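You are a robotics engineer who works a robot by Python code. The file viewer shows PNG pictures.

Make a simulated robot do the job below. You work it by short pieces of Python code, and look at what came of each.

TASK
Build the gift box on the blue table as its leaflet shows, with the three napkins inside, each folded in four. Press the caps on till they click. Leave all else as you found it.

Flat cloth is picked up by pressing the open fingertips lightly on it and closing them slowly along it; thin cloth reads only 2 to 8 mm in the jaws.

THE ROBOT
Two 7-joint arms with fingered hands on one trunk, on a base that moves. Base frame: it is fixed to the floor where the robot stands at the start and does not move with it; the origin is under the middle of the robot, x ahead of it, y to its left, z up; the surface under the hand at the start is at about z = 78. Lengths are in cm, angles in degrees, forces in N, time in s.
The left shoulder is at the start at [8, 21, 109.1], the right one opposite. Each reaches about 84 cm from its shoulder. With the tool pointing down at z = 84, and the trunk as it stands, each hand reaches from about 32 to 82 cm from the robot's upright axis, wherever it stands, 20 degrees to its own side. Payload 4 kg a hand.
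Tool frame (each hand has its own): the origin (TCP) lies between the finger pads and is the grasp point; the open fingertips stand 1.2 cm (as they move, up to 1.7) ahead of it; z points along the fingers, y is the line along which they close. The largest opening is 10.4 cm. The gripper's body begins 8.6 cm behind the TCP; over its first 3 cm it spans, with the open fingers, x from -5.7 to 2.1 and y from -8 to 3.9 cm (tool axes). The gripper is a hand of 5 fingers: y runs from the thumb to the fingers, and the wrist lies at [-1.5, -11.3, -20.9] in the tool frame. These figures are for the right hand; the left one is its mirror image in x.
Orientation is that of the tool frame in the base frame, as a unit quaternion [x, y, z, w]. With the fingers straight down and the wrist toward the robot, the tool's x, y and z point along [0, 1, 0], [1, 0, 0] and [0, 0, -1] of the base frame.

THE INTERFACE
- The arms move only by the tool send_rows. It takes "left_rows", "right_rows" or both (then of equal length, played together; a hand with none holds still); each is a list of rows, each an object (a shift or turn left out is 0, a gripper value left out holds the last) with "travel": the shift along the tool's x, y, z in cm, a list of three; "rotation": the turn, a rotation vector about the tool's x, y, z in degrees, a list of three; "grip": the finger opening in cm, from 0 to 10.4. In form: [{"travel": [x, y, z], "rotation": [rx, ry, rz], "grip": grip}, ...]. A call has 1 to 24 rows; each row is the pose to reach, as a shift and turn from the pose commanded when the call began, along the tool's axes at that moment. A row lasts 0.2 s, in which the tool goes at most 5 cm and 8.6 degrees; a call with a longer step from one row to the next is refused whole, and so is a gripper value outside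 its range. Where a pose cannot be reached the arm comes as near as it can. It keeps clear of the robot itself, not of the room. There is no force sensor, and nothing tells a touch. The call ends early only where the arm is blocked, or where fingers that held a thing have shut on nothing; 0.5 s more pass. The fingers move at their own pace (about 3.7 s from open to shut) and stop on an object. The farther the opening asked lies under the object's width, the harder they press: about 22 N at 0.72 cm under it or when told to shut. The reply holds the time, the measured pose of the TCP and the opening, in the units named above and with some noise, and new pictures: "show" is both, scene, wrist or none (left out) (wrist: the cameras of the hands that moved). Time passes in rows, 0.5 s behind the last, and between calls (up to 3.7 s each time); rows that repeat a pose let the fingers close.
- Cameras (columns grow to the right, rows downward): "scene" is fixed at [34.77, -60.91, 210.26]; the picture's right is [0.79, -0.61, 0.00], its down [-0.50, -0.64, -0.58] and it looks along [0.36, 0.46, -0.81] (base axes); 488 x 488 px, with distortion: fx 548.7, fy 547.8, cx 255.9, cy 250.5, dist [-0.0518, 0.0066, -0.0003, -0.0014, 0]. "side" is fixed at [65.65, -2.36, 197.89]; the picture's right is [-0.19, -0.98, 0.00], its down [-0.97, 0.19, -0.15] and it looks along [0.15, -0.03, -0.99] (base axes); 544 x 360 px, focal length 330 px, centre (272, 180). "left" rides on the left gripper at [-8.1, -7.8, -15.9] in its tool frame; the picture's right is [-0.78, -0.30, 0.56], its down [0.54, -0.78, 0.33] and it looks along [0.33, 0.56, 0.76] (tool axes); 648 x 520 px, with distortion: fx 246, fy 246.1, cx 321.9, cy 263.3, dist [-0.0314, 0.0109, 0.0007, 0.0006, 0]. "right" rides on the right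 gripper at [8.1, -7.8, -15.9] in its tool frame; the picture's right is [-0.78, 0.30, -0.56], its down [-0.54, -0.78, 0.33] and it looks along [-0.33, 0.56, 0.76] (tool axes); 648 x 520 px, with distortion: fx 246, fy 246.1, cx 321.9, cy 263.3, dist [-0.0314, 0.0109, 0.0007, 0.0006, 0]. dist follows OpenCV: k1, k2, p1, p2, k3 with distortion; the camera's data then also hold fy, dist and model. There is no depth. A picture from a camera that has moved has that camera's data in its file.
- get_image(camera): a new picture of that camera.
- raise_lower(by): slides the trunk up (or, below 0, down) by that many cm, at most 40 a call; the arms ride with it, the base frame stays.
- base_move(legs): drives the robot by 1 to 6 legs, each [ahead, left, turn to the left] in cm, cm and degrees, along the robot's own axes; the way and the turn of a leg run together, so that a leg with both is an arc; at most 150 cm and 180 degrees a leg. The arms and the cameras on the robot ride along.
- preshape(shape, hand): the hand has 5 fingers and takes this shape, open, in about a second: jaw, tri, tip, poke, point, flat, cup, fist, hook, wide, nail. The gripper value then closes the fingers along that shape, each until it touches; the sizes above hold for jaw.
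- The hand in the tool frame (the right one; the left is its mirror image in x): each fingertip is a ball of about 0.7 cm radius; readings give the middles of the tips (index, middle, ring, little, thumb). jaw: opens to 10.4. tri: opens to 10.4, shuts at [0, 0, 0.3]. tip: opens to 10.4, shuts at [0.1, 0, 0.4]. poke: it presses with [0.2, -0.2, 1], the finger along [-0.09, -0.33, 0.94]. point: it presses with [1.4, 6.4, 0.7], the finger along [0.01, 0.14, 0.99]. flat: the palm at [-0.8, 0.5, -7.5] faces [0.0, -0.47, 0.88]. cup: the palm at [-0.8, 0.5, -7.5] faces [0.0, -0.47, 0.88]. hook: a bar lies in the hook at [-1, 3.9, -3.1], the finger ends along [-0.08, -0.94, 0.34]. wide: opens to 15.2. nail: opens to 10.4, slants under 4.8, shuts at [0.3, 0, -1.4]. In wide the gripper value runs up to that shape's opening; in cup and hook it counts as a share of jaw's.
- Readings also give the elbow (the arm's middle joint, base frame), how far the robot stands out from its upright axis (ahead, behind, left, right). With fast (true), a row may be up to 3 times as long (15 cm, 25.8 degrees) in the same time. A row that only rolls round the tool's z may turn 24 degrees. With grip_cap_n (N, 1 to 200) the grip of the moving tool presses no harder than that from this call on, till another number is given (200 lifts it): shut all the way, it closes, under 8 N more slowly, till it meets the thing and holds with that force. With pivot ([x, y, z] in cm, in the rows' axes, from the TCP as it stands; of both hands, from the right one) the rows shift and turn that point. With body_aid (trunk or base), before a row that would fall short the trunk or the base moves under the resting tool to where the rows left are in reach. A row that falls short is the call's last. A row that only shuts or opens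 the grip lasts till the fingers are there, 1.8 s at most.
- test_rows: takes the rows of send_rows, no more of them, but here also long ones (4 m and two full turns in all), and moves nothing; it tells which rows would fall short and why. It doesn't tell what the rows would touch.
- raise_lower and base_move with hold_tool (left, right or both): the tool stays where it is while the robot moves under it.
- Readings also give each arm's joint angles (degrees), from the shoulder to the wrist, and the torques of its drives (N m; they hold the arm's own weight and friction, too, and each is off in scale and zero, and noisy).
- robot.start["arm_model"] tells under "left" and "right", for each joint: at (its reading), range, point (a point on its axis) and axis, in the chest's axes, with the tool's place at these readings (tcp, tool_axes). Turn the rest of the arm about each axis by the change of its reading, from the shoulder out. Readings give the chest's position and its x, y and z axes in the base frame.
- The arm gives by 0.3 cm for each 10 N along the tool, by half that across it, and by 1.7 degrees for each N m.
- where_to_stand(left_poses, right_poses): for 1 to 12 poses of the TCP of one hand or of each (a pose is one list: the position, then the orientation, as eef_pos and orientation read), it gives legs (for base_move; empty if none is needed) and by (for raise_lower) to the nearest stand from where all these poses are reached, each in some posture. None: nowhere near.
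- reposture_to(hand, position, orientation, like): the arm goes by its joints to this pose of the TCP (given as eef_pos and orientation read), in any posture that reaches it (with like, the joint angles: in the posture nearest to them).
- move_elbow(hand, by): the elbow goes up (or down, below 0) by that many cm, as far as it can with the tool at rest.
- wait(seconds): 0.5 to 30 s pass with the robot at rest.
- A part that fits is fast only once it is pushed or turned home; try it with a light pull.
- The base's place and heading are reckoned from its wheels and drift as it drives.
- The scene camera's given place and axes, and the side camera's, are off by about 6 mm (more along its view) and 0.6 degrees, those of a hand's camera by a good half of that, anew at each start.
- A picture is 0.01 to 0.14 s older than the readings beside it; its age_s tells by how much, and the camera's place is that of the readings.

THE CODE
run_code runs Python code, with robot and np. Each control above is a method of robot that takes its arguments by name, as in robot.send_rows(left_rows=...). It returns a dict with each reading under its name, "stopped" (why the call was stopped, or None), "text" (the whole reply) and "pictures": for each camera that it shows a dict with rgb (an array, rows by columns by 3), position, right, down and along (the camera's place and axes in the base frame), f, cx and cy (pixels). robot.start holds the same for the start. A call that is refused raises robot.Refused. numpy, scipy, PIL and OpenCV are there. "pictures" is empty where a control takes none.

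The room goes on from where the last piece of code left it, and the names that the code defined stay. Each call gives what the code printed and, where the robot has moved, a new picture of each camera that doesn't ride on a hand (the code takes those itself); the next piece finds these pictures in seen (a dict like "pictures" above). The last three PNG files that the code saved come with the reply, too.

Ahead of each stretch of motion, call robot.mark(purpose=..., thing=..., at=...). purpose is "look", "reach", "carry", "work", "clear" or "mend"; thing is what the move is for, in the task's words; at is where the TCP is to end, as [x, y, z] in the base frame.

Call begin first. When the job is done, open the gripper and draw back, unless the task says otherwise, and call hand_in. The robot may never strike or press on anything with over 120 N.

Request:
begin()

```text
The code runs in /workdir/runs/start0.
clock: 0.0
left_eef_pos: [50.04, 30.12, 104.2]
left_orientation: [0.706, 0.708, -0.001, 0.002]
left_opening: 10.36
left_shape: jaw
left_fingertips: [[-0.63, 5.79, 0.37], [1.02, 5.92, 0.42], [2.77, 5.97, -0.02], [4.3, 5.76, -1.84], [-0.03, -5.93, 0.25]]
left_joint angles: [60.8, 87.9, -51.4, 99.0, 72.0, -97.2, 30.0]
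left_joint torques: [-0.3, 14.45, 4.95, -0.39, -0.34, 0.61, 0.06]
left_elbow: [21.2, 47.9, 106.7]
right_eef_pos: [55.73, -6.86, 104.11]
right_orientation: [0.707, 0.707, -0.002, -0.001]
right_opening: 10.36
right_shape: jaw
right_fingertips: [[0.57, 5.78, 0.33], [-1.15, 5.92, 0.48], [-2.82, 5.92, -0.04], [-4.31, 5.68, -1.93], [0.02, -5.95, 0.22]]
right_joint angles: [-51.0, 83.9, 46.1, 85.2, -61.3, -98.5, -19.5]
right_joint torques: [0.98, 12.42, -4.8, -0.13, 0.23, 1.11, 0.08]
right_elbow: [25.6, 3.0, 104.5]
trunk travel left (down, up): [-46.6, 37.4]
robot x, y, heading: [0.16, -0.12, -0.1]
stands out: [63.0, 27.0, 55.0, 30.0]
chest position: [0.29, 0.17, 109.1]
chest axes: [[1.0, 0.0, -0.0027], [0.0, 1.0, -0.0015], [0.0027, 0.0015, 1.0]]
at 0 s; pictures: scene, side
```

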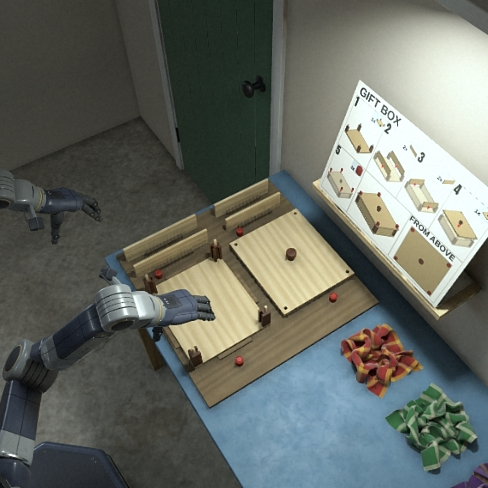

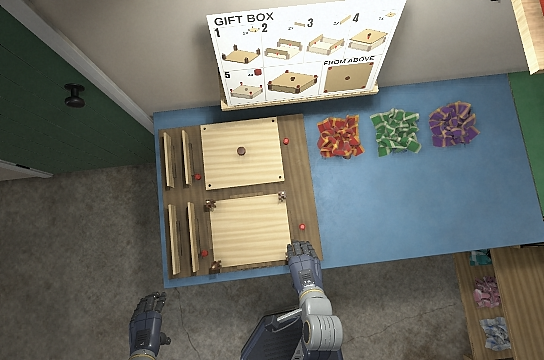

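```python
from PIL import Image
import cv2, json
print(robot.start.keys())
for k,v in robot.start['pictures'].items():
    print(k,{a:(b if a!='rgb' else b.shape) for a,b in v.items()})
print(robot.start['arm_model'])
def save(im,name,box=None,s=3):
    a=im['rgb'] if isinstance(im,dict) else im
    I=Image.fromarray(a)
    if box: I=I.crop(box)
    I=I.resize((int(I.width*s),int(I.height*s)),Image.LANCZOS)
    I.save(name)
P0=robot.start['pictures']
save(P0['scene'],'a.png',(305,70,488,320),5)
save(P0['side'],'b.png',(195,0,415,115),6)
save(P0['side'],'c.png',(145,100,335,295),6)
```

```text
dict_keys(['stopped', 'text', 'clock', 'left_eef_pos', 'left_orientation', 'left_opening', 'left_shape', 'left_fingertips', 'left_joint angles', 'left_joint torques', 'left_elbow', 'right_eef_pos', 'right_orientation', 'right_opening', 'right_shape', 'right_fingertips', 'right_joint angles', 'right_joint torques', 'right_elbow', 'trunk travel left (down, up)', 'robot x, y, heading', 'stands out', 'chest position', 'chest axes', 'pictures', 'arm_model'])
scene {'position': array([ 34.77, -60.91, 210.26]), 'right': array([ 0.7886, -0.6149,  0.    ]), 'down': array([-0.5003, -0.6416, -0.5814]), 'along': array([ 0.3575,  0.4584, -0.8136]), 'f': 548.7, 'cx': 255.9, 'cy': 250.5, 'fy': 547.8, 'dist': array([-0.0518,  0.0066, -0.0003, -0.0014,  0.    ]), 'model': 'radial', 'age_s': 0.039, 'rgb': (488, 488, 3)}
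right {'position': array([ 47.99,   1.37, 120.03]), 'right': array([ 0.2987, -0.7748,  0.5571]), 'down': array([-0.7775, -0.5361, -0.3288]), 'along': array([ 0.5534, -0.335 , -0.7625]), 'f': 246.0, 'cx': 321.9, 'cy': 263.3, 'fy': 246.1, 'dist': array([-0.0314,  0.0109,  0.0007,  0.0006,  0.    ]), 'model': 'radial', 'age_s': 0.025, 'rgb': (520, 648, 3)}
left {'position': array([ 42.19,  22.07, 119.96]), 'right': array([-0.293 , -0.7794, -0.5539]), 'down': array([-0.7779,  0.5311, -0.3359]), 'along': array([ 0.5559,  0.3324, -0.7619]), 'f': 246.0, 'cx': 321.9, 'cy': 263.3, 'fy': 246.1, 'dist': array([-0.0314,  0.0109,  0.0007,  0.0006,  0.    ]), 'model': 'radial', 'age_s': 0.043, 'rgb': (520, 648, 3)}
side {'position': array([ 65.65,  -2.36, 197.89]), 'right': array([-0.1948, -0.9808,  0.    ]), 'down': array([-0.9691,  0.1925, -0.1542]), 'along': array([ 0.1512, -0.03  , -0.988 ]), 'f': 330.4, 'cx': 272.0, 'cy': 180.0, 'age_s': 0.037, 'rgb': (360, 544, 3)}
{'left': {'at': [60.82, 87.87, -51.42, 98.98, 71.96, -97.22, 30.04], 'range': [[-107.0, 107.0], [-66.0, 124.0], [-147.0, 147.0], [2.0, 147.0], [-164.0, 164.0], [-115.0, 115.0], [-172.0, 172.0]], 'point': [[7.69, 20.82, 7.06], [7.71, 20.83, 0.06], [12.1, 28.69, -0.25], [20.95, 47.73, -2.22], [25.6, 41.38, 3.63], [37.99, 31.31, 16.32], [42.24, 31.31, 10.76]], 'axis': [[-0.0027, -0.0015, 1.0], [0.8731, -0.4876, 0.0016], [-0.4873, -0.8725, 0.0345], [0.5324, -0.3282, -0.7802], [-0.6075, 0.4936, -0.6223], [-0.3955, -0.8674, -0.3019], [-0.6069, 0.0001, 0.7947]], 'slides': [False, False, False, False, False, False, False], 'tcp': [49.48, 29.8, -4.53], 'tool_axes': [[-0.0026, 1.0, -0.0021], [1.0, 0.0026, 0.0064], [0.0064, -0.0021, -1.0]]}, 'right': {'at': [-51.01, 83.87, 46.07, 85.15, -61.29, -98.46, -19.49], 'range': [[-107.0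, 107.0], [-66.0, 124.0], [-147.0, 147.0], [2.0, 147.0], [-164.0, 164.0], [-115.0, 115.0], [-172.0, 172.0]], 'point': [[7.69, -21.18, 7.0], [7.71, -21.17, 0.0], [13.34, -14.21, -0.94], [25.28, 2.81, -4.5], [30.42, -1.96, 2.35], [43.79, -8.69, 16.21], [48.01, -8.69, 10.63]], 'axis': [[0.0027, 0.0015, -1.0], [0.7772, -0.6292, 0.0011], [0.6259, 0.7729, -0.1039], [0.4927, -0.4952, -0.7155], [0.6552, -0.3299, 0.6796], [-0.2655, -0.9428, -0.2017], [0.6032, 0.0008, -0.7976]], 'slides': [False, False, False, False, False, False, False], 'tcp': [55.17, -7.17, -4.69], 'tool_axes': [[-0.0006, 1.0, 0.0005], [1.0, 0.0006, 0.0017], [0.0017, 0.0005, -1.0]]}}
at 0 s; pictures: a.png, b.png, c.png
```

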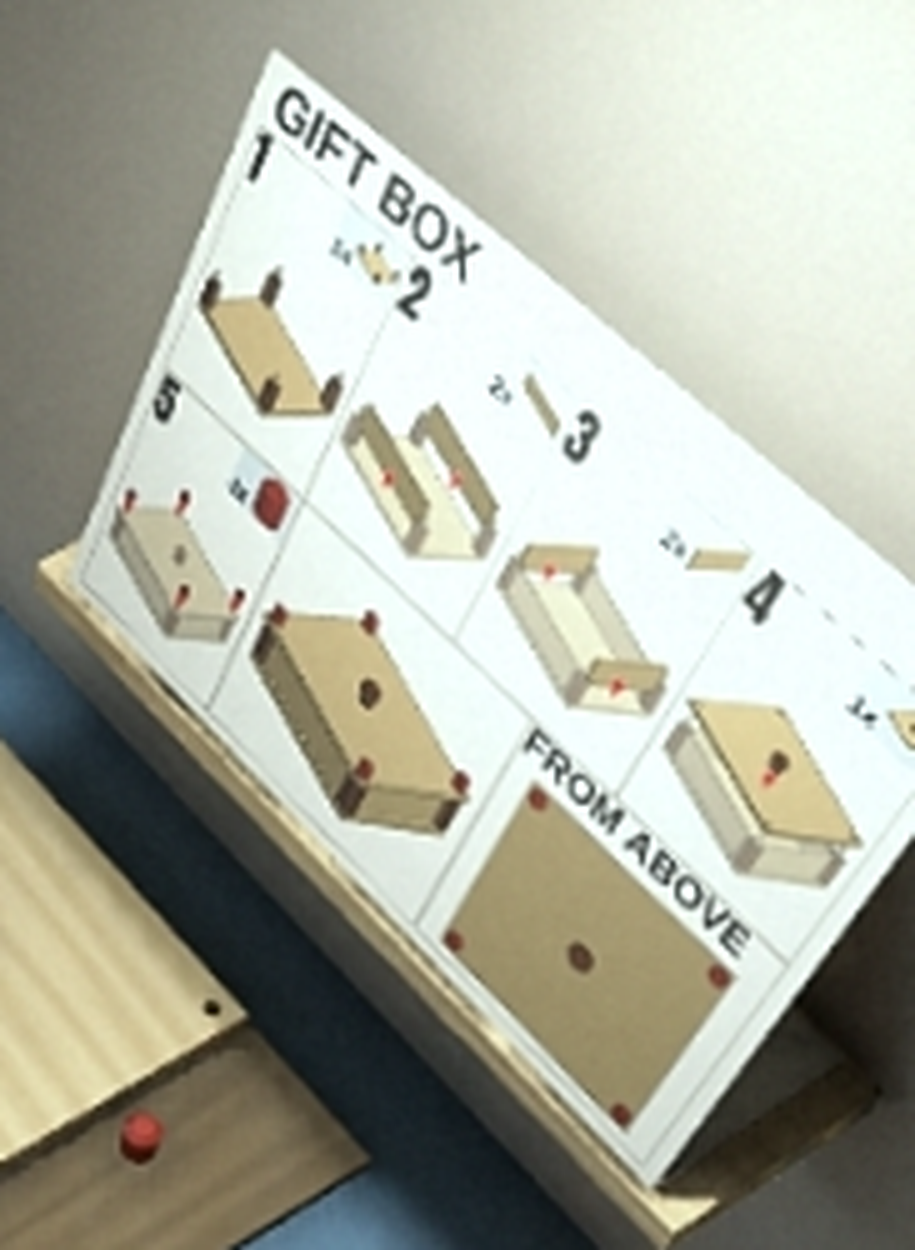

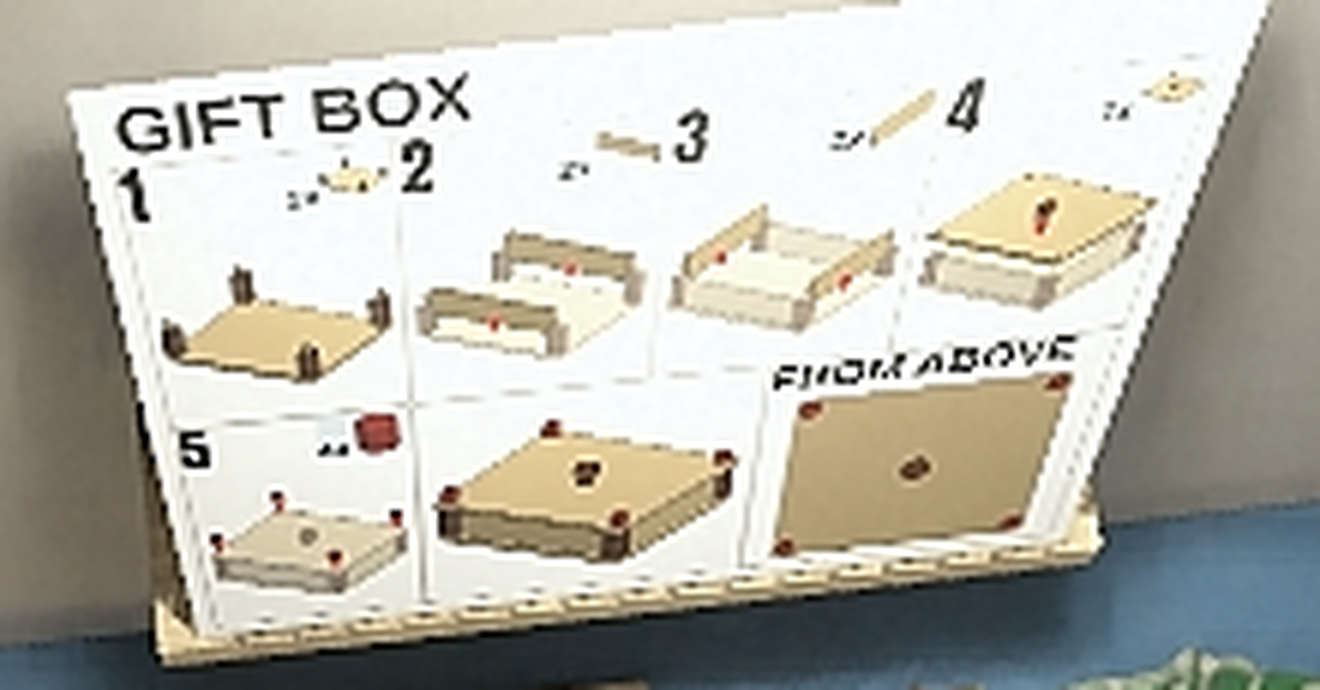

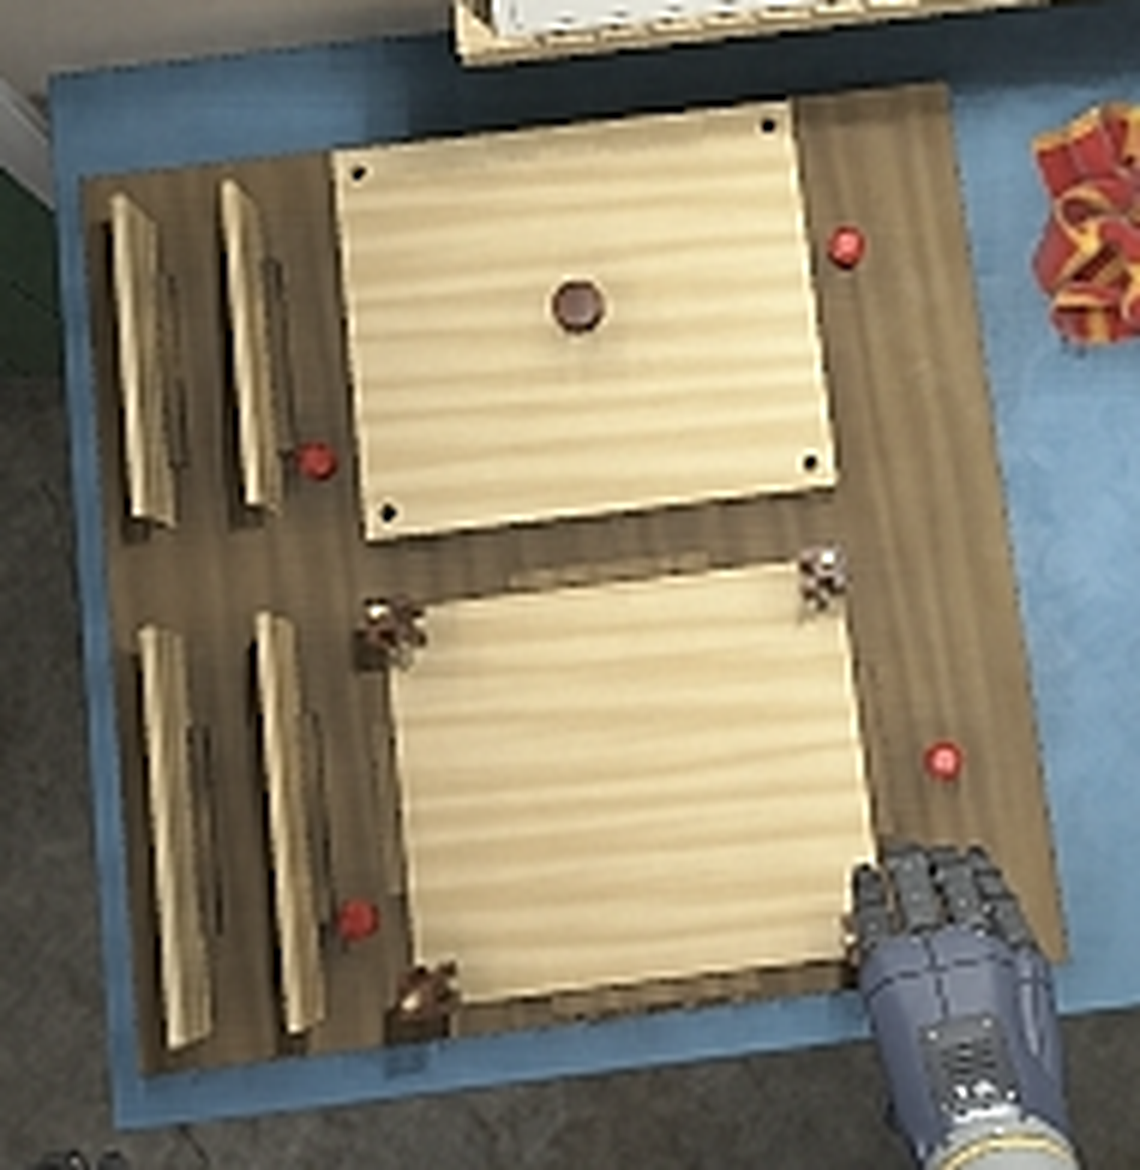

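```python
save(P0['right'],'a.png',None,2)
save(P0['left'],'b.png',None,2)
save(P0['scene'],'c.png',(100,160,390,420),4.5)
```

```text
at 0 s; pictures: a.png, b.png, c.png
```

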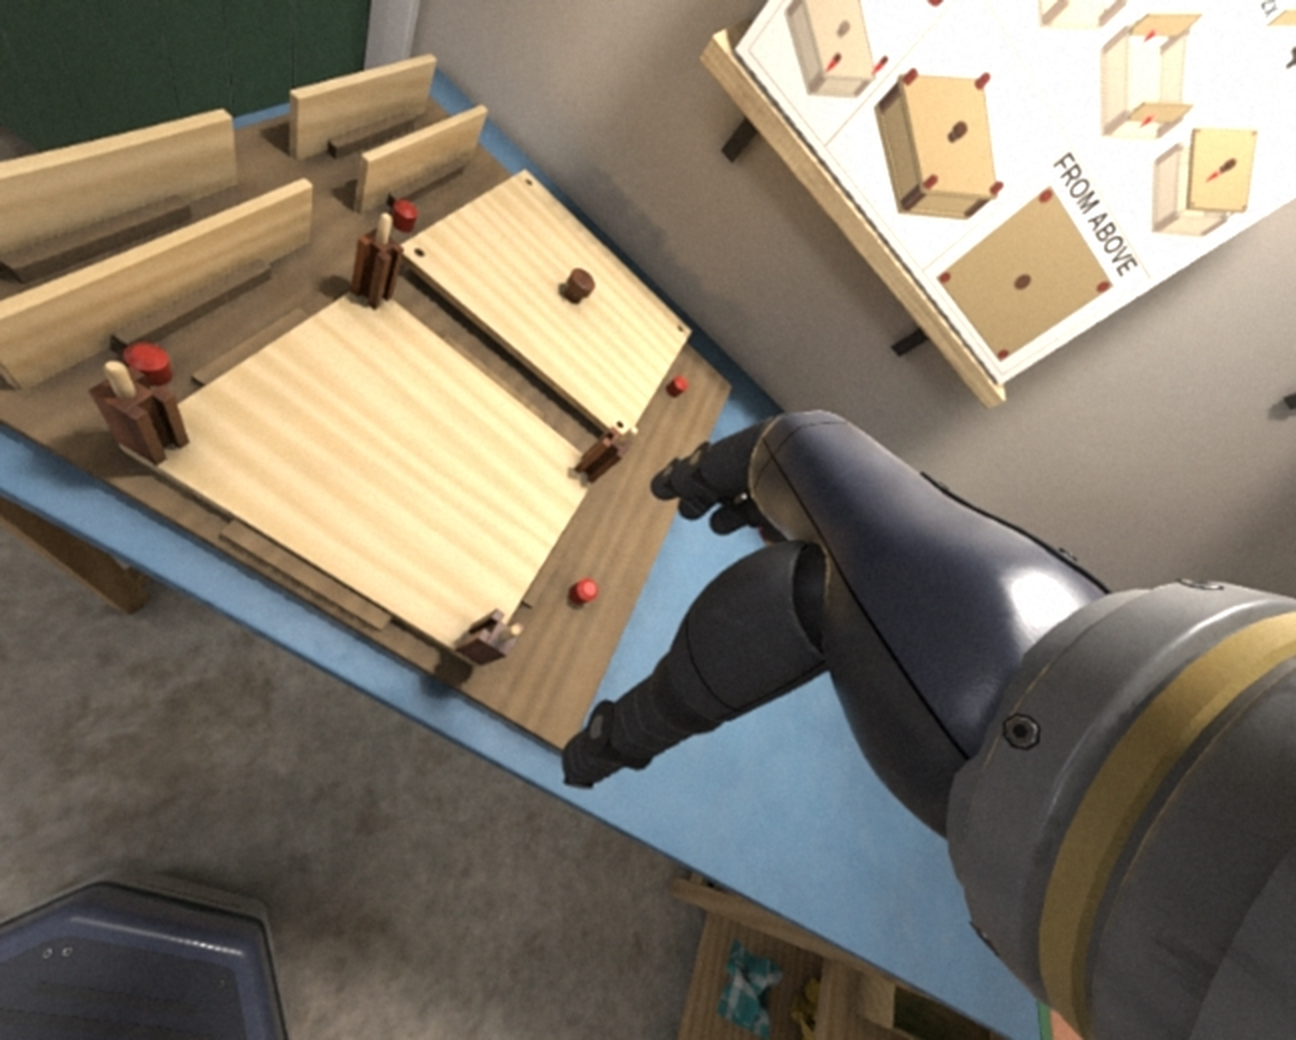

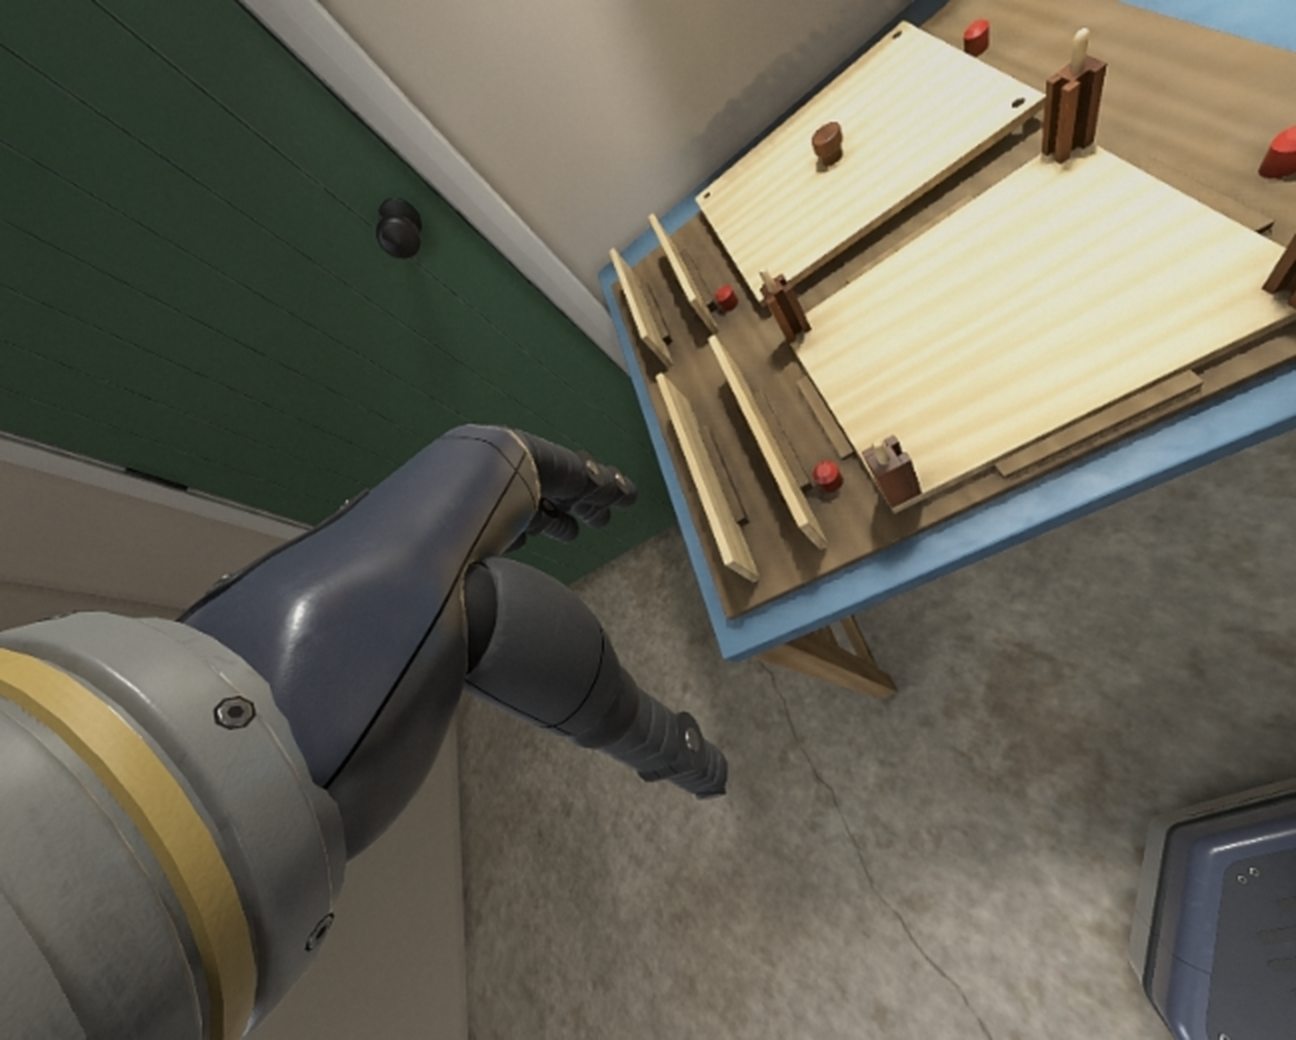

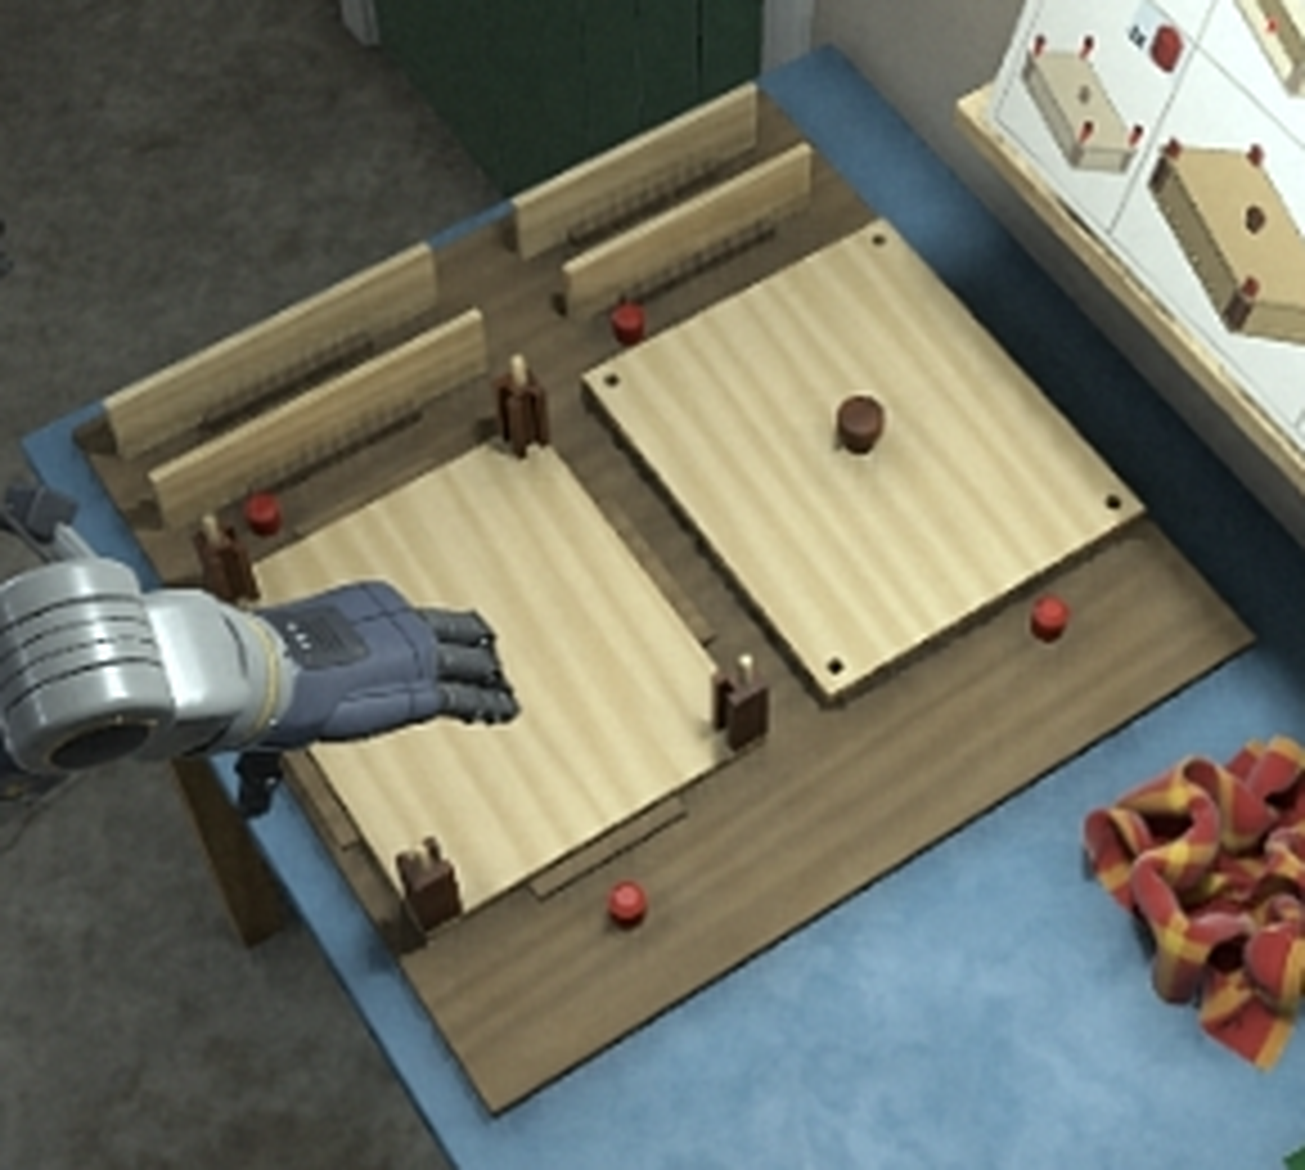

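```python
save(P0['scene'],'a.png',(325,310,488,488),7)
save(P0['side'],'b.png',(305,85,495,175),8)
save(P0['side'],'c.png',None,2.5)
```

```text
at 0 s; pictures: a.png, b.png, c.png
```

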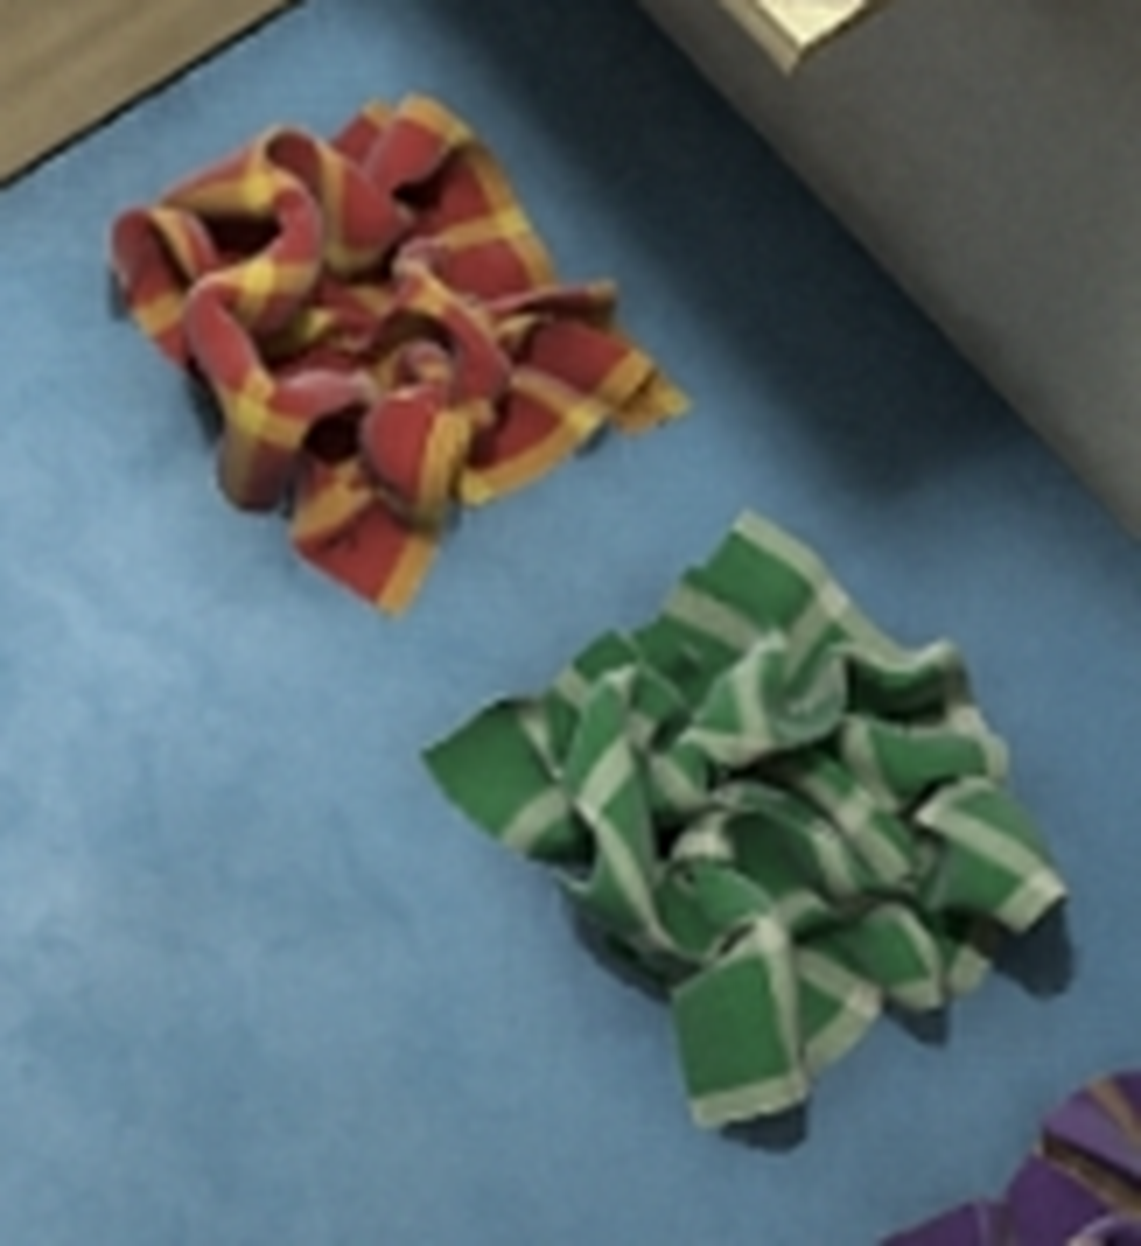

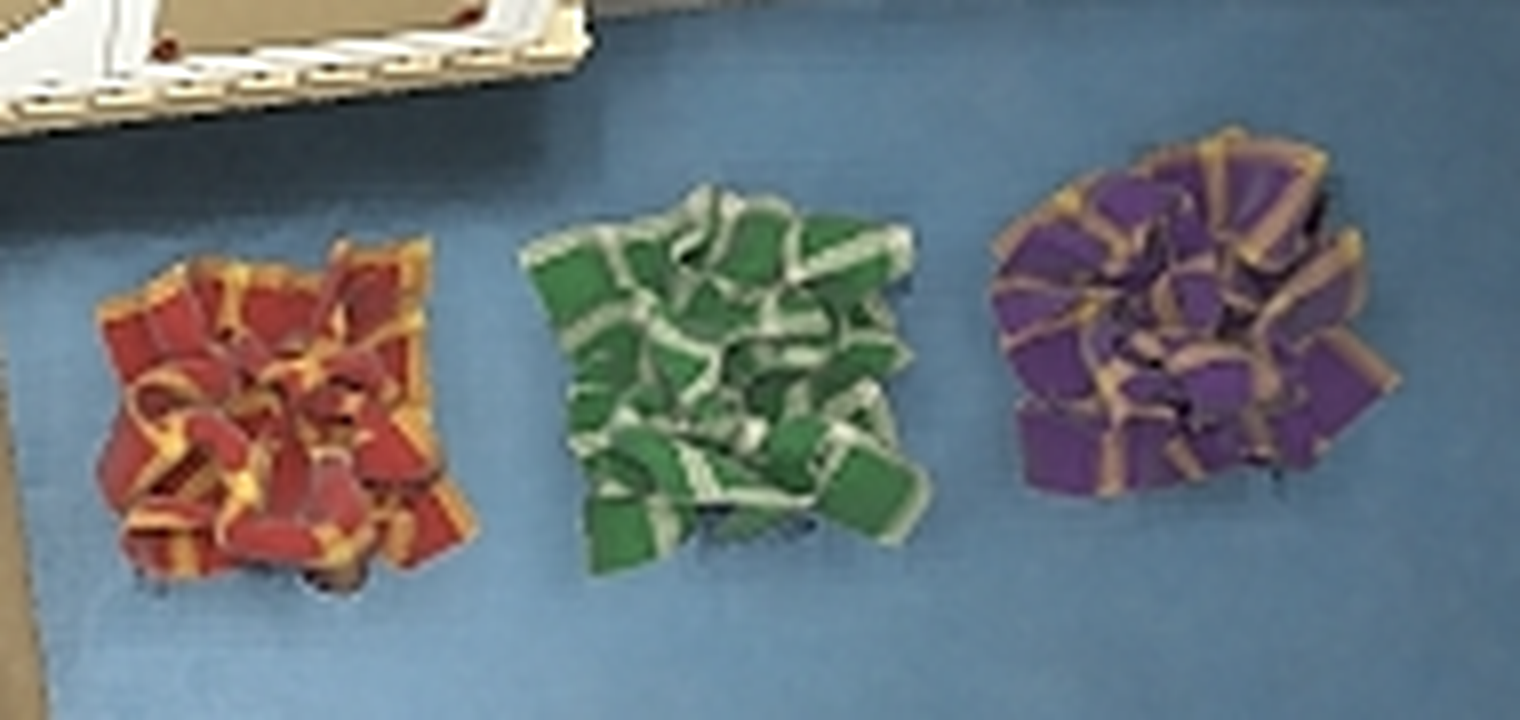

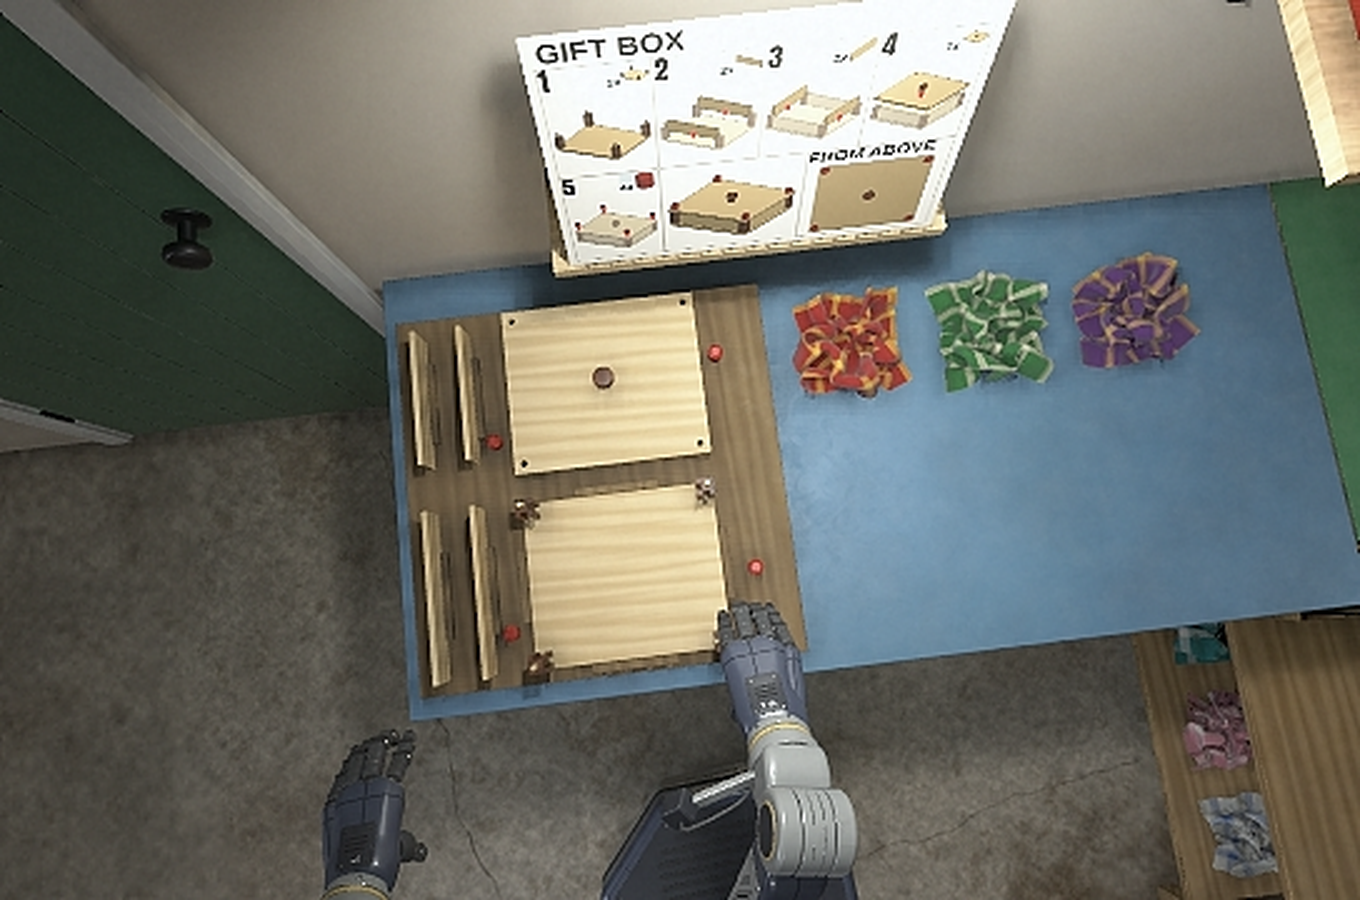

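```python
from scipy.spatial.transform import Rotation as Rot
from scipy.optimize import least_squares
from PIL import ImageDraw
def camK(c):
    K=np.array([[c['f'],0,c['cx']],[0,c.get('fy',c['f']),c['cy']],[0,0,1.]])
    d=np.array(c.get('dist',np.zeros(5)),float)
    R=np.array([c['right'],c['down'],c['along']],float)
    return K,d,R,np.array(c['position'],float)
def proj(c,X):
    K,d,R,t=camK(c)
    X=np.asarray(X,float); sh=X.shape[:-1]
    Y=(X.reshape(-1,3)-t)@R.T
    x=Y[:,0]/Y[:,2]; y=Y[:,1]/Y[:,2]
    r2=x*x+y*y
    rad=1+d[0]*r2+d[1]*r2**2+d[4]*r2**3
    xd=x*rad+2*d[2]*x*y+d[3]*(r2+2*x*x); yd=y*rad+d[2]*(r2+2*y*y)+2*d[3]*x*y
    uv=np.stack([K[0,0]*xd+K[0,2],K[1,1]*yd+K[1,2]],-1)
    uv[Y[:,2]<=0]=-1e4
    return uv.reshape(sh+(2,))
def ray(c,uv):
    K,d,R,t=camK(c)
    p=cv2.undistortPointsIter(np.array(uv,float).reshape(1,1,2),K,d,None,None,(cv2.TERM_CRITERIA_COUNT,50,0)).ravel()
    v=R.T@np.array([p[0],p[1],1.]); return t,v/np.linalg.norm(v)
def onz(c,uv,z):
    t,v=ray(c,uv); return t+v*(z-t[2])/v[2]
def tri(obs):
    A=np.zeros((3,3));b=np.zeros(3);rs=[]
    for c,uv in obs:
        t,v=ray(c,uv);M=np.eye(3)-np.outer(v,v);A+=M;b+=M@t;rs.append((t,M))
    X=np.linalg.solve(A,b)
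    return X,[round(float(np.linalg.norm(M@(X-t))),2) for t,M in rs]
def ortho(c,x0,x1,y0,y1,z,s=15,name=None,grid=5):
    # up = +x, left = +y
    xs=np.arange(x1,x0,-1/s); ys=np.arange(y1,y0,-1/s)
    X,Y=np.meshgrid(xs,ys,indexing='ij')
    uv=proj(c,np.stack([X,Y,np.full_like(X,z)],-1)).astype(np.float32)
    im=cv2.remap(c['rgb'],uv[...,0],uv[...,1],cv2.INTER_CUBIC)
    I=Image.fromarray(im)
    if grid:
        D=ImageDraw.Draw(I,'RGBA')
        for x in np.arange(np.ceil(x0/grid)*grid,x1,grid):
            D.line([(0,(x1-x)*s),(I.width,(x1-x)*s)],fill=(255,255,255,70)); D.text((2,(x1-x)*s),f'{x:g}',fill=(255,255,0))
        for y in np.arange(np.ceil(y0/grid)*grid,y1,grid):
            D.line([((y1-y)*s,0),((y1-y)*s,I.height)],fill=(255,255,255,70)); D.text(((y1-y)*s+2,2),f'{y:g}',fill=(255,255,0))
    if name: I.save(name)
    return I
def zoom(c,box,s,name=None,step=10,pts=None):
    I=Image.fromarray(c['rgb']).crop(box); I=I.resize((int(I.width*s),int(I.height*s)),Image.BICUBIC)
    D=ImageDraw.Draw(I,'RGBA')
    if step:
      for u in range(int(np.ceil(box[0]/step)*step),box[2],step):
        X=(u-box[0]+.5)*s; D.line([(X,0),(X,8)],fill=(255,255,0,255)); D.text((X+2,8),str(u),fill=(255,255,0))
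      for v in range(int(np.ceil(box[1]/step)*step),box[3],step):
        Y=(v-box[1]+.5)*s; D.line([(0,Y),(8,Y)],fill=(255,255,0,255)); D.text((10,Y-4),str(v),fill=(255,255,0))
    if pts is not None:
        for p in np.array(pts).reshape(-1,2):
            X=(p[0]-box[0]+.5)*s;Y=(p[1]-box[1]+.5)*s
            D.line([(X-5,Y),(X+5,Y)],fill=(0,255,255,255));D.line([(X,Y-5),(X,Y+5)],fill=(0,255,255,255))
    if name:I.save(name)
    return I
ortho(P0['side'],40,125,-110,40,78,10,'a.png',10)
ortho(P0['scene'],40,125,-110,40,78,10,'b.png',10)
ortho(P0['right'],40,125,-40,40,79.5,14,'c.png',10)
```

```text
at 0 s; pictures: a.png, b.png, c.png
```

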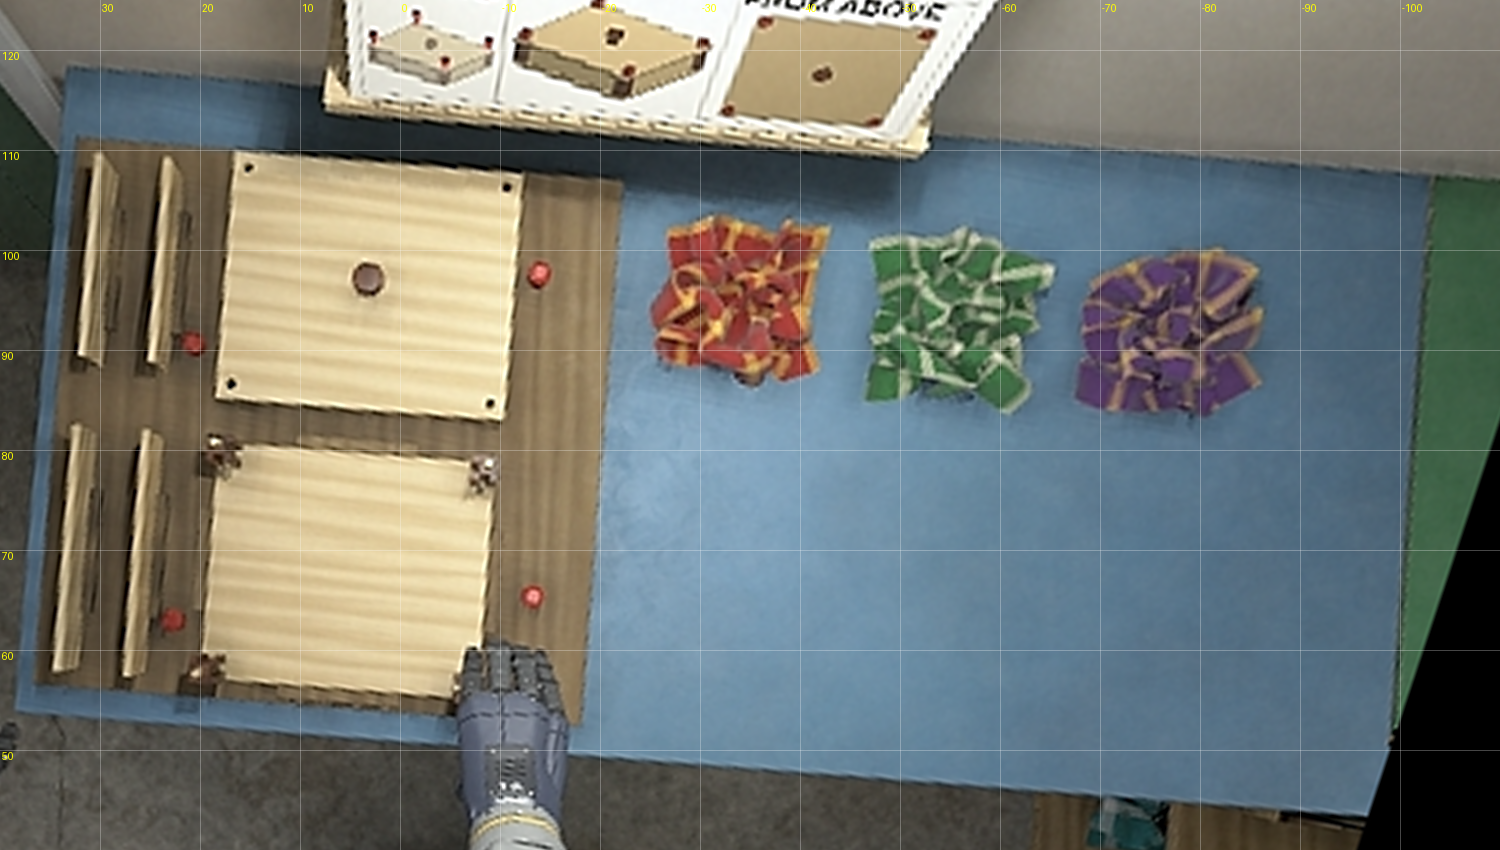

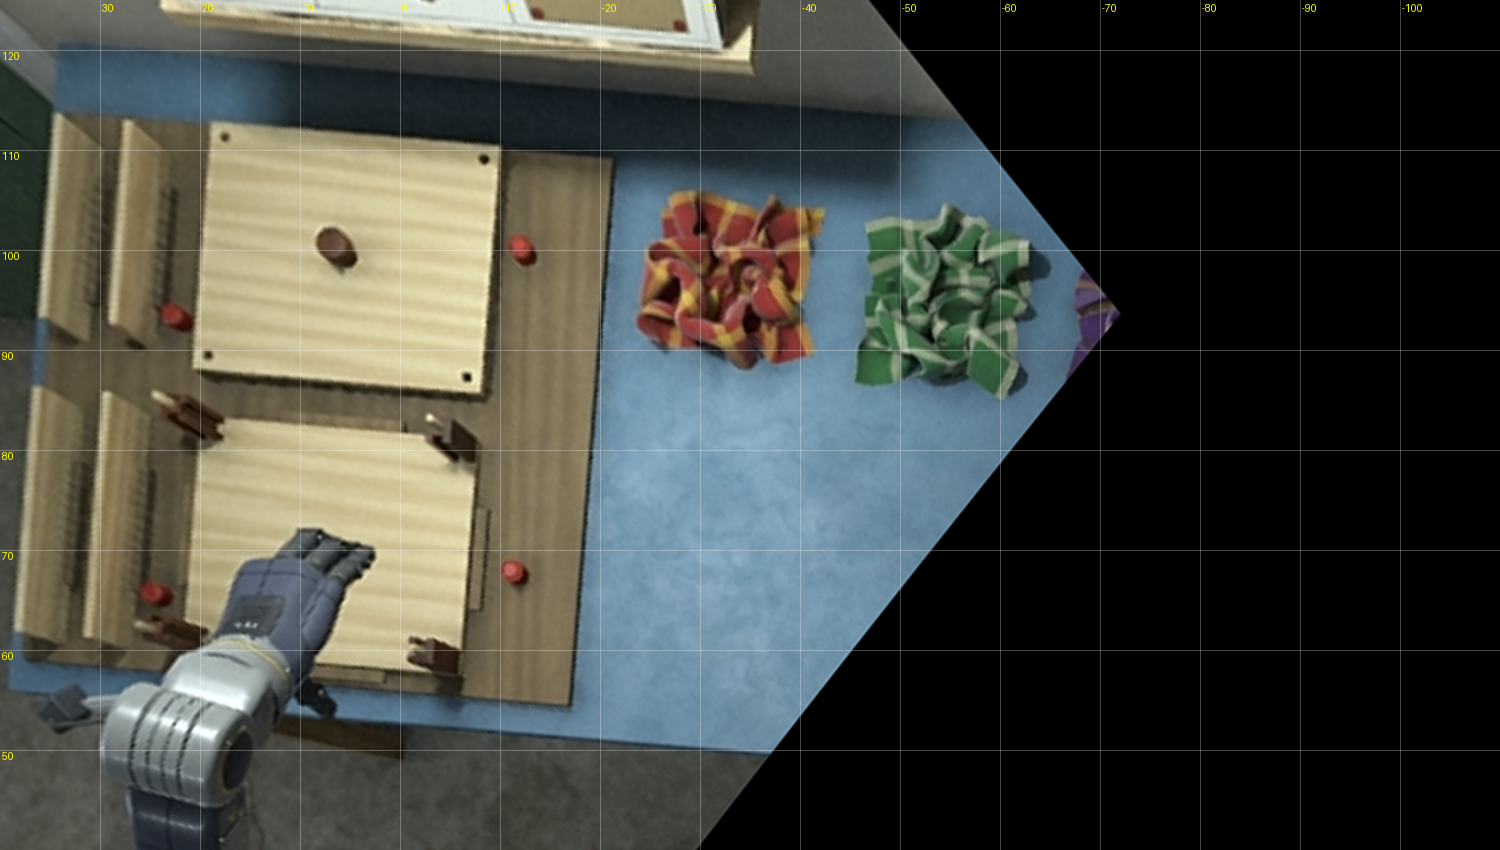

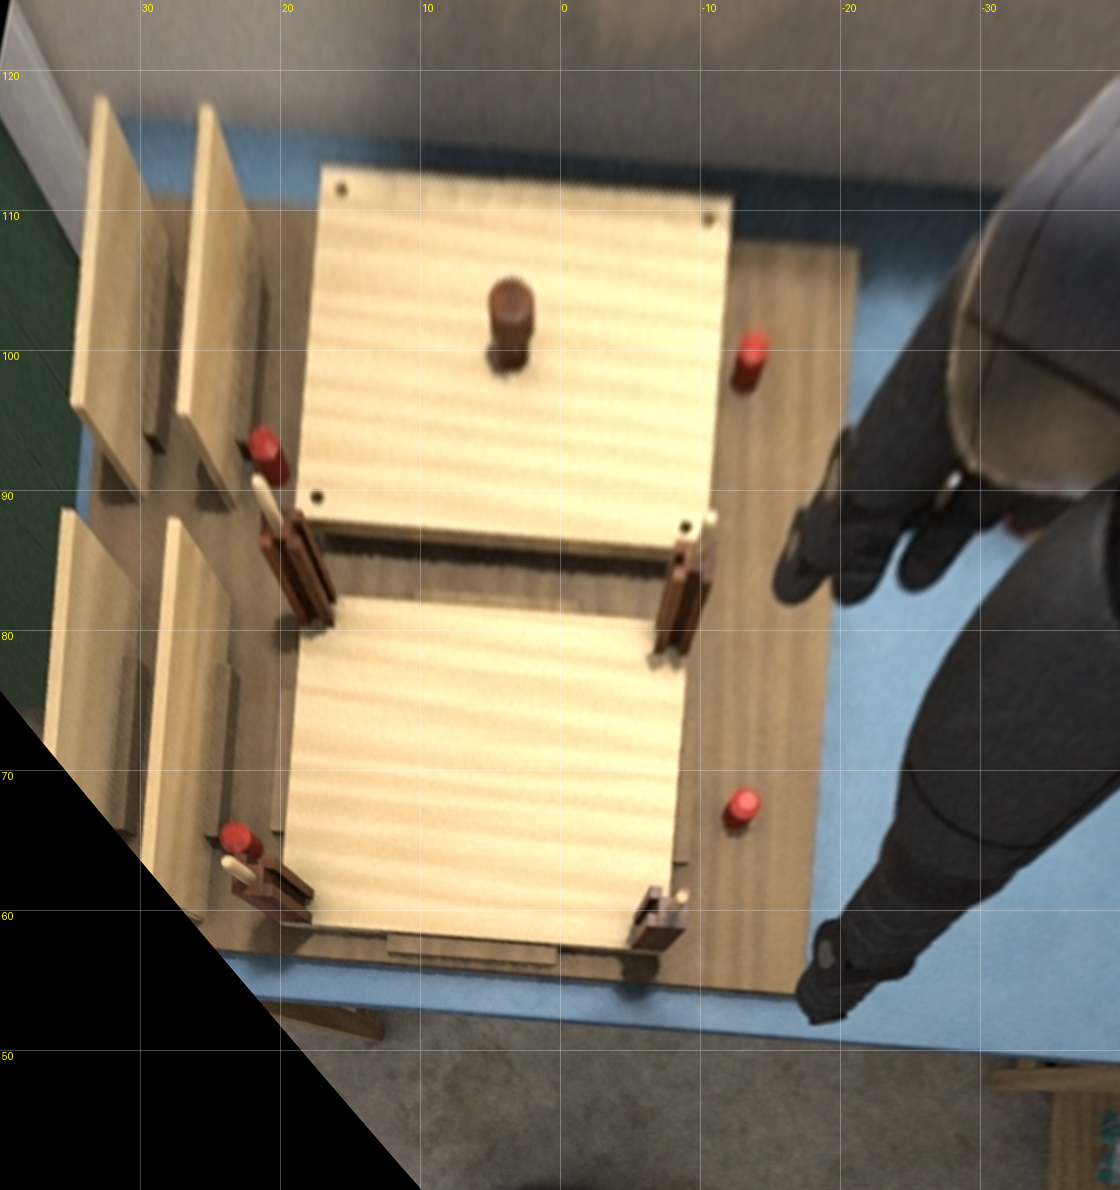

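```python
def grab(cam,n=6):
    ims=[];poss=[]
    for i in range(n):
        r=robot.get_image(camera=cam)
        c=r['pictures'][cam]; ims.append(c['rgb'].astype(np.float32)); poss.append([c[k] for k in ('position','right','down','along')])
    c=dict(c); c['rgb']=np.clip(np.mean(ims,0),0,255).astype(np.uint8)
    m=np.mean(np.array(poss,float),0)
    U,S,Vt=np.linalg.svd(m[1:]); Rm=U@Vt
    c['position']=m[0]; c['right'],c['down'],c['along']=Rm
    c['sd']=np.std(np.array(poss,float),0)
    c['r']={k:v for k,v in r.items() if k!='pictures'}
    return c
S0={k:grab(k) for k in ('scene','side','left','right')}
print(S0['left']['r'])
for k in S0: print(k,S0[k]['position'],S0[k]['sd'])
zoom(S0['right'],(0,10,260,250),5.5,'a.png')
zoom(S0['right'],(190,70,380,390),5,'b.png')
zoom(S0['left'],(290,90,480,340),6,'c.png')
```

```text
{'stopped': None, 'text': 'taken', 'taken': ''}
scene [ 34.77 -60.91 210.26] [[0.00000000e+00 7.10542736e-15 0.00000000e+00]
 [1.11022302e-16 0.00000000e+00 0.00000000e+00]
 [1.11022302e-16 0.00000000e+00 0.00000000e+00]
 [0.00000000e+00 0.00000000e+00 0.00000000e+00]]
side [ 65.65  -2.36 197.89] [[1.42108547e-14 0.00000000e+00 0.00000000e+00]
 [0.00000000e+00 0.00000000e+00 0.00000000e+00]
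 [0.00000000e+00 0.00000000e+00 0.00000000e+00]
 [0.00000000e+00 0.00000000e+00 1.11022302e-16]]
left [ 42.19  22.07 119.96] [[0.00000000e+00 3.55271368e-15 0.00000000e+00]
 [0.00000000e+00 0.00000000e+00 0.00000000e+00]
 [1.11022302e-16 0.00000000e+00 5.55111512e-17]
 [0.00000000e+00 0.00000000e+00 1.11022302e-16]]
right [ 47.99   1.37 120.03] [[0.00000000e+00 0.00000000e+00 1.42108547e-14]
 [0.00000000e+00 0.00000000e+00 0.00000000e+00]
 [0.00000000e+00 1.11022302e-16 0.00000000e+00]
 [0.00000000e+00 0.00000000e+00 1.11022302e-16]]
at 0 s; pictures: a.png, b.png, c.png
```

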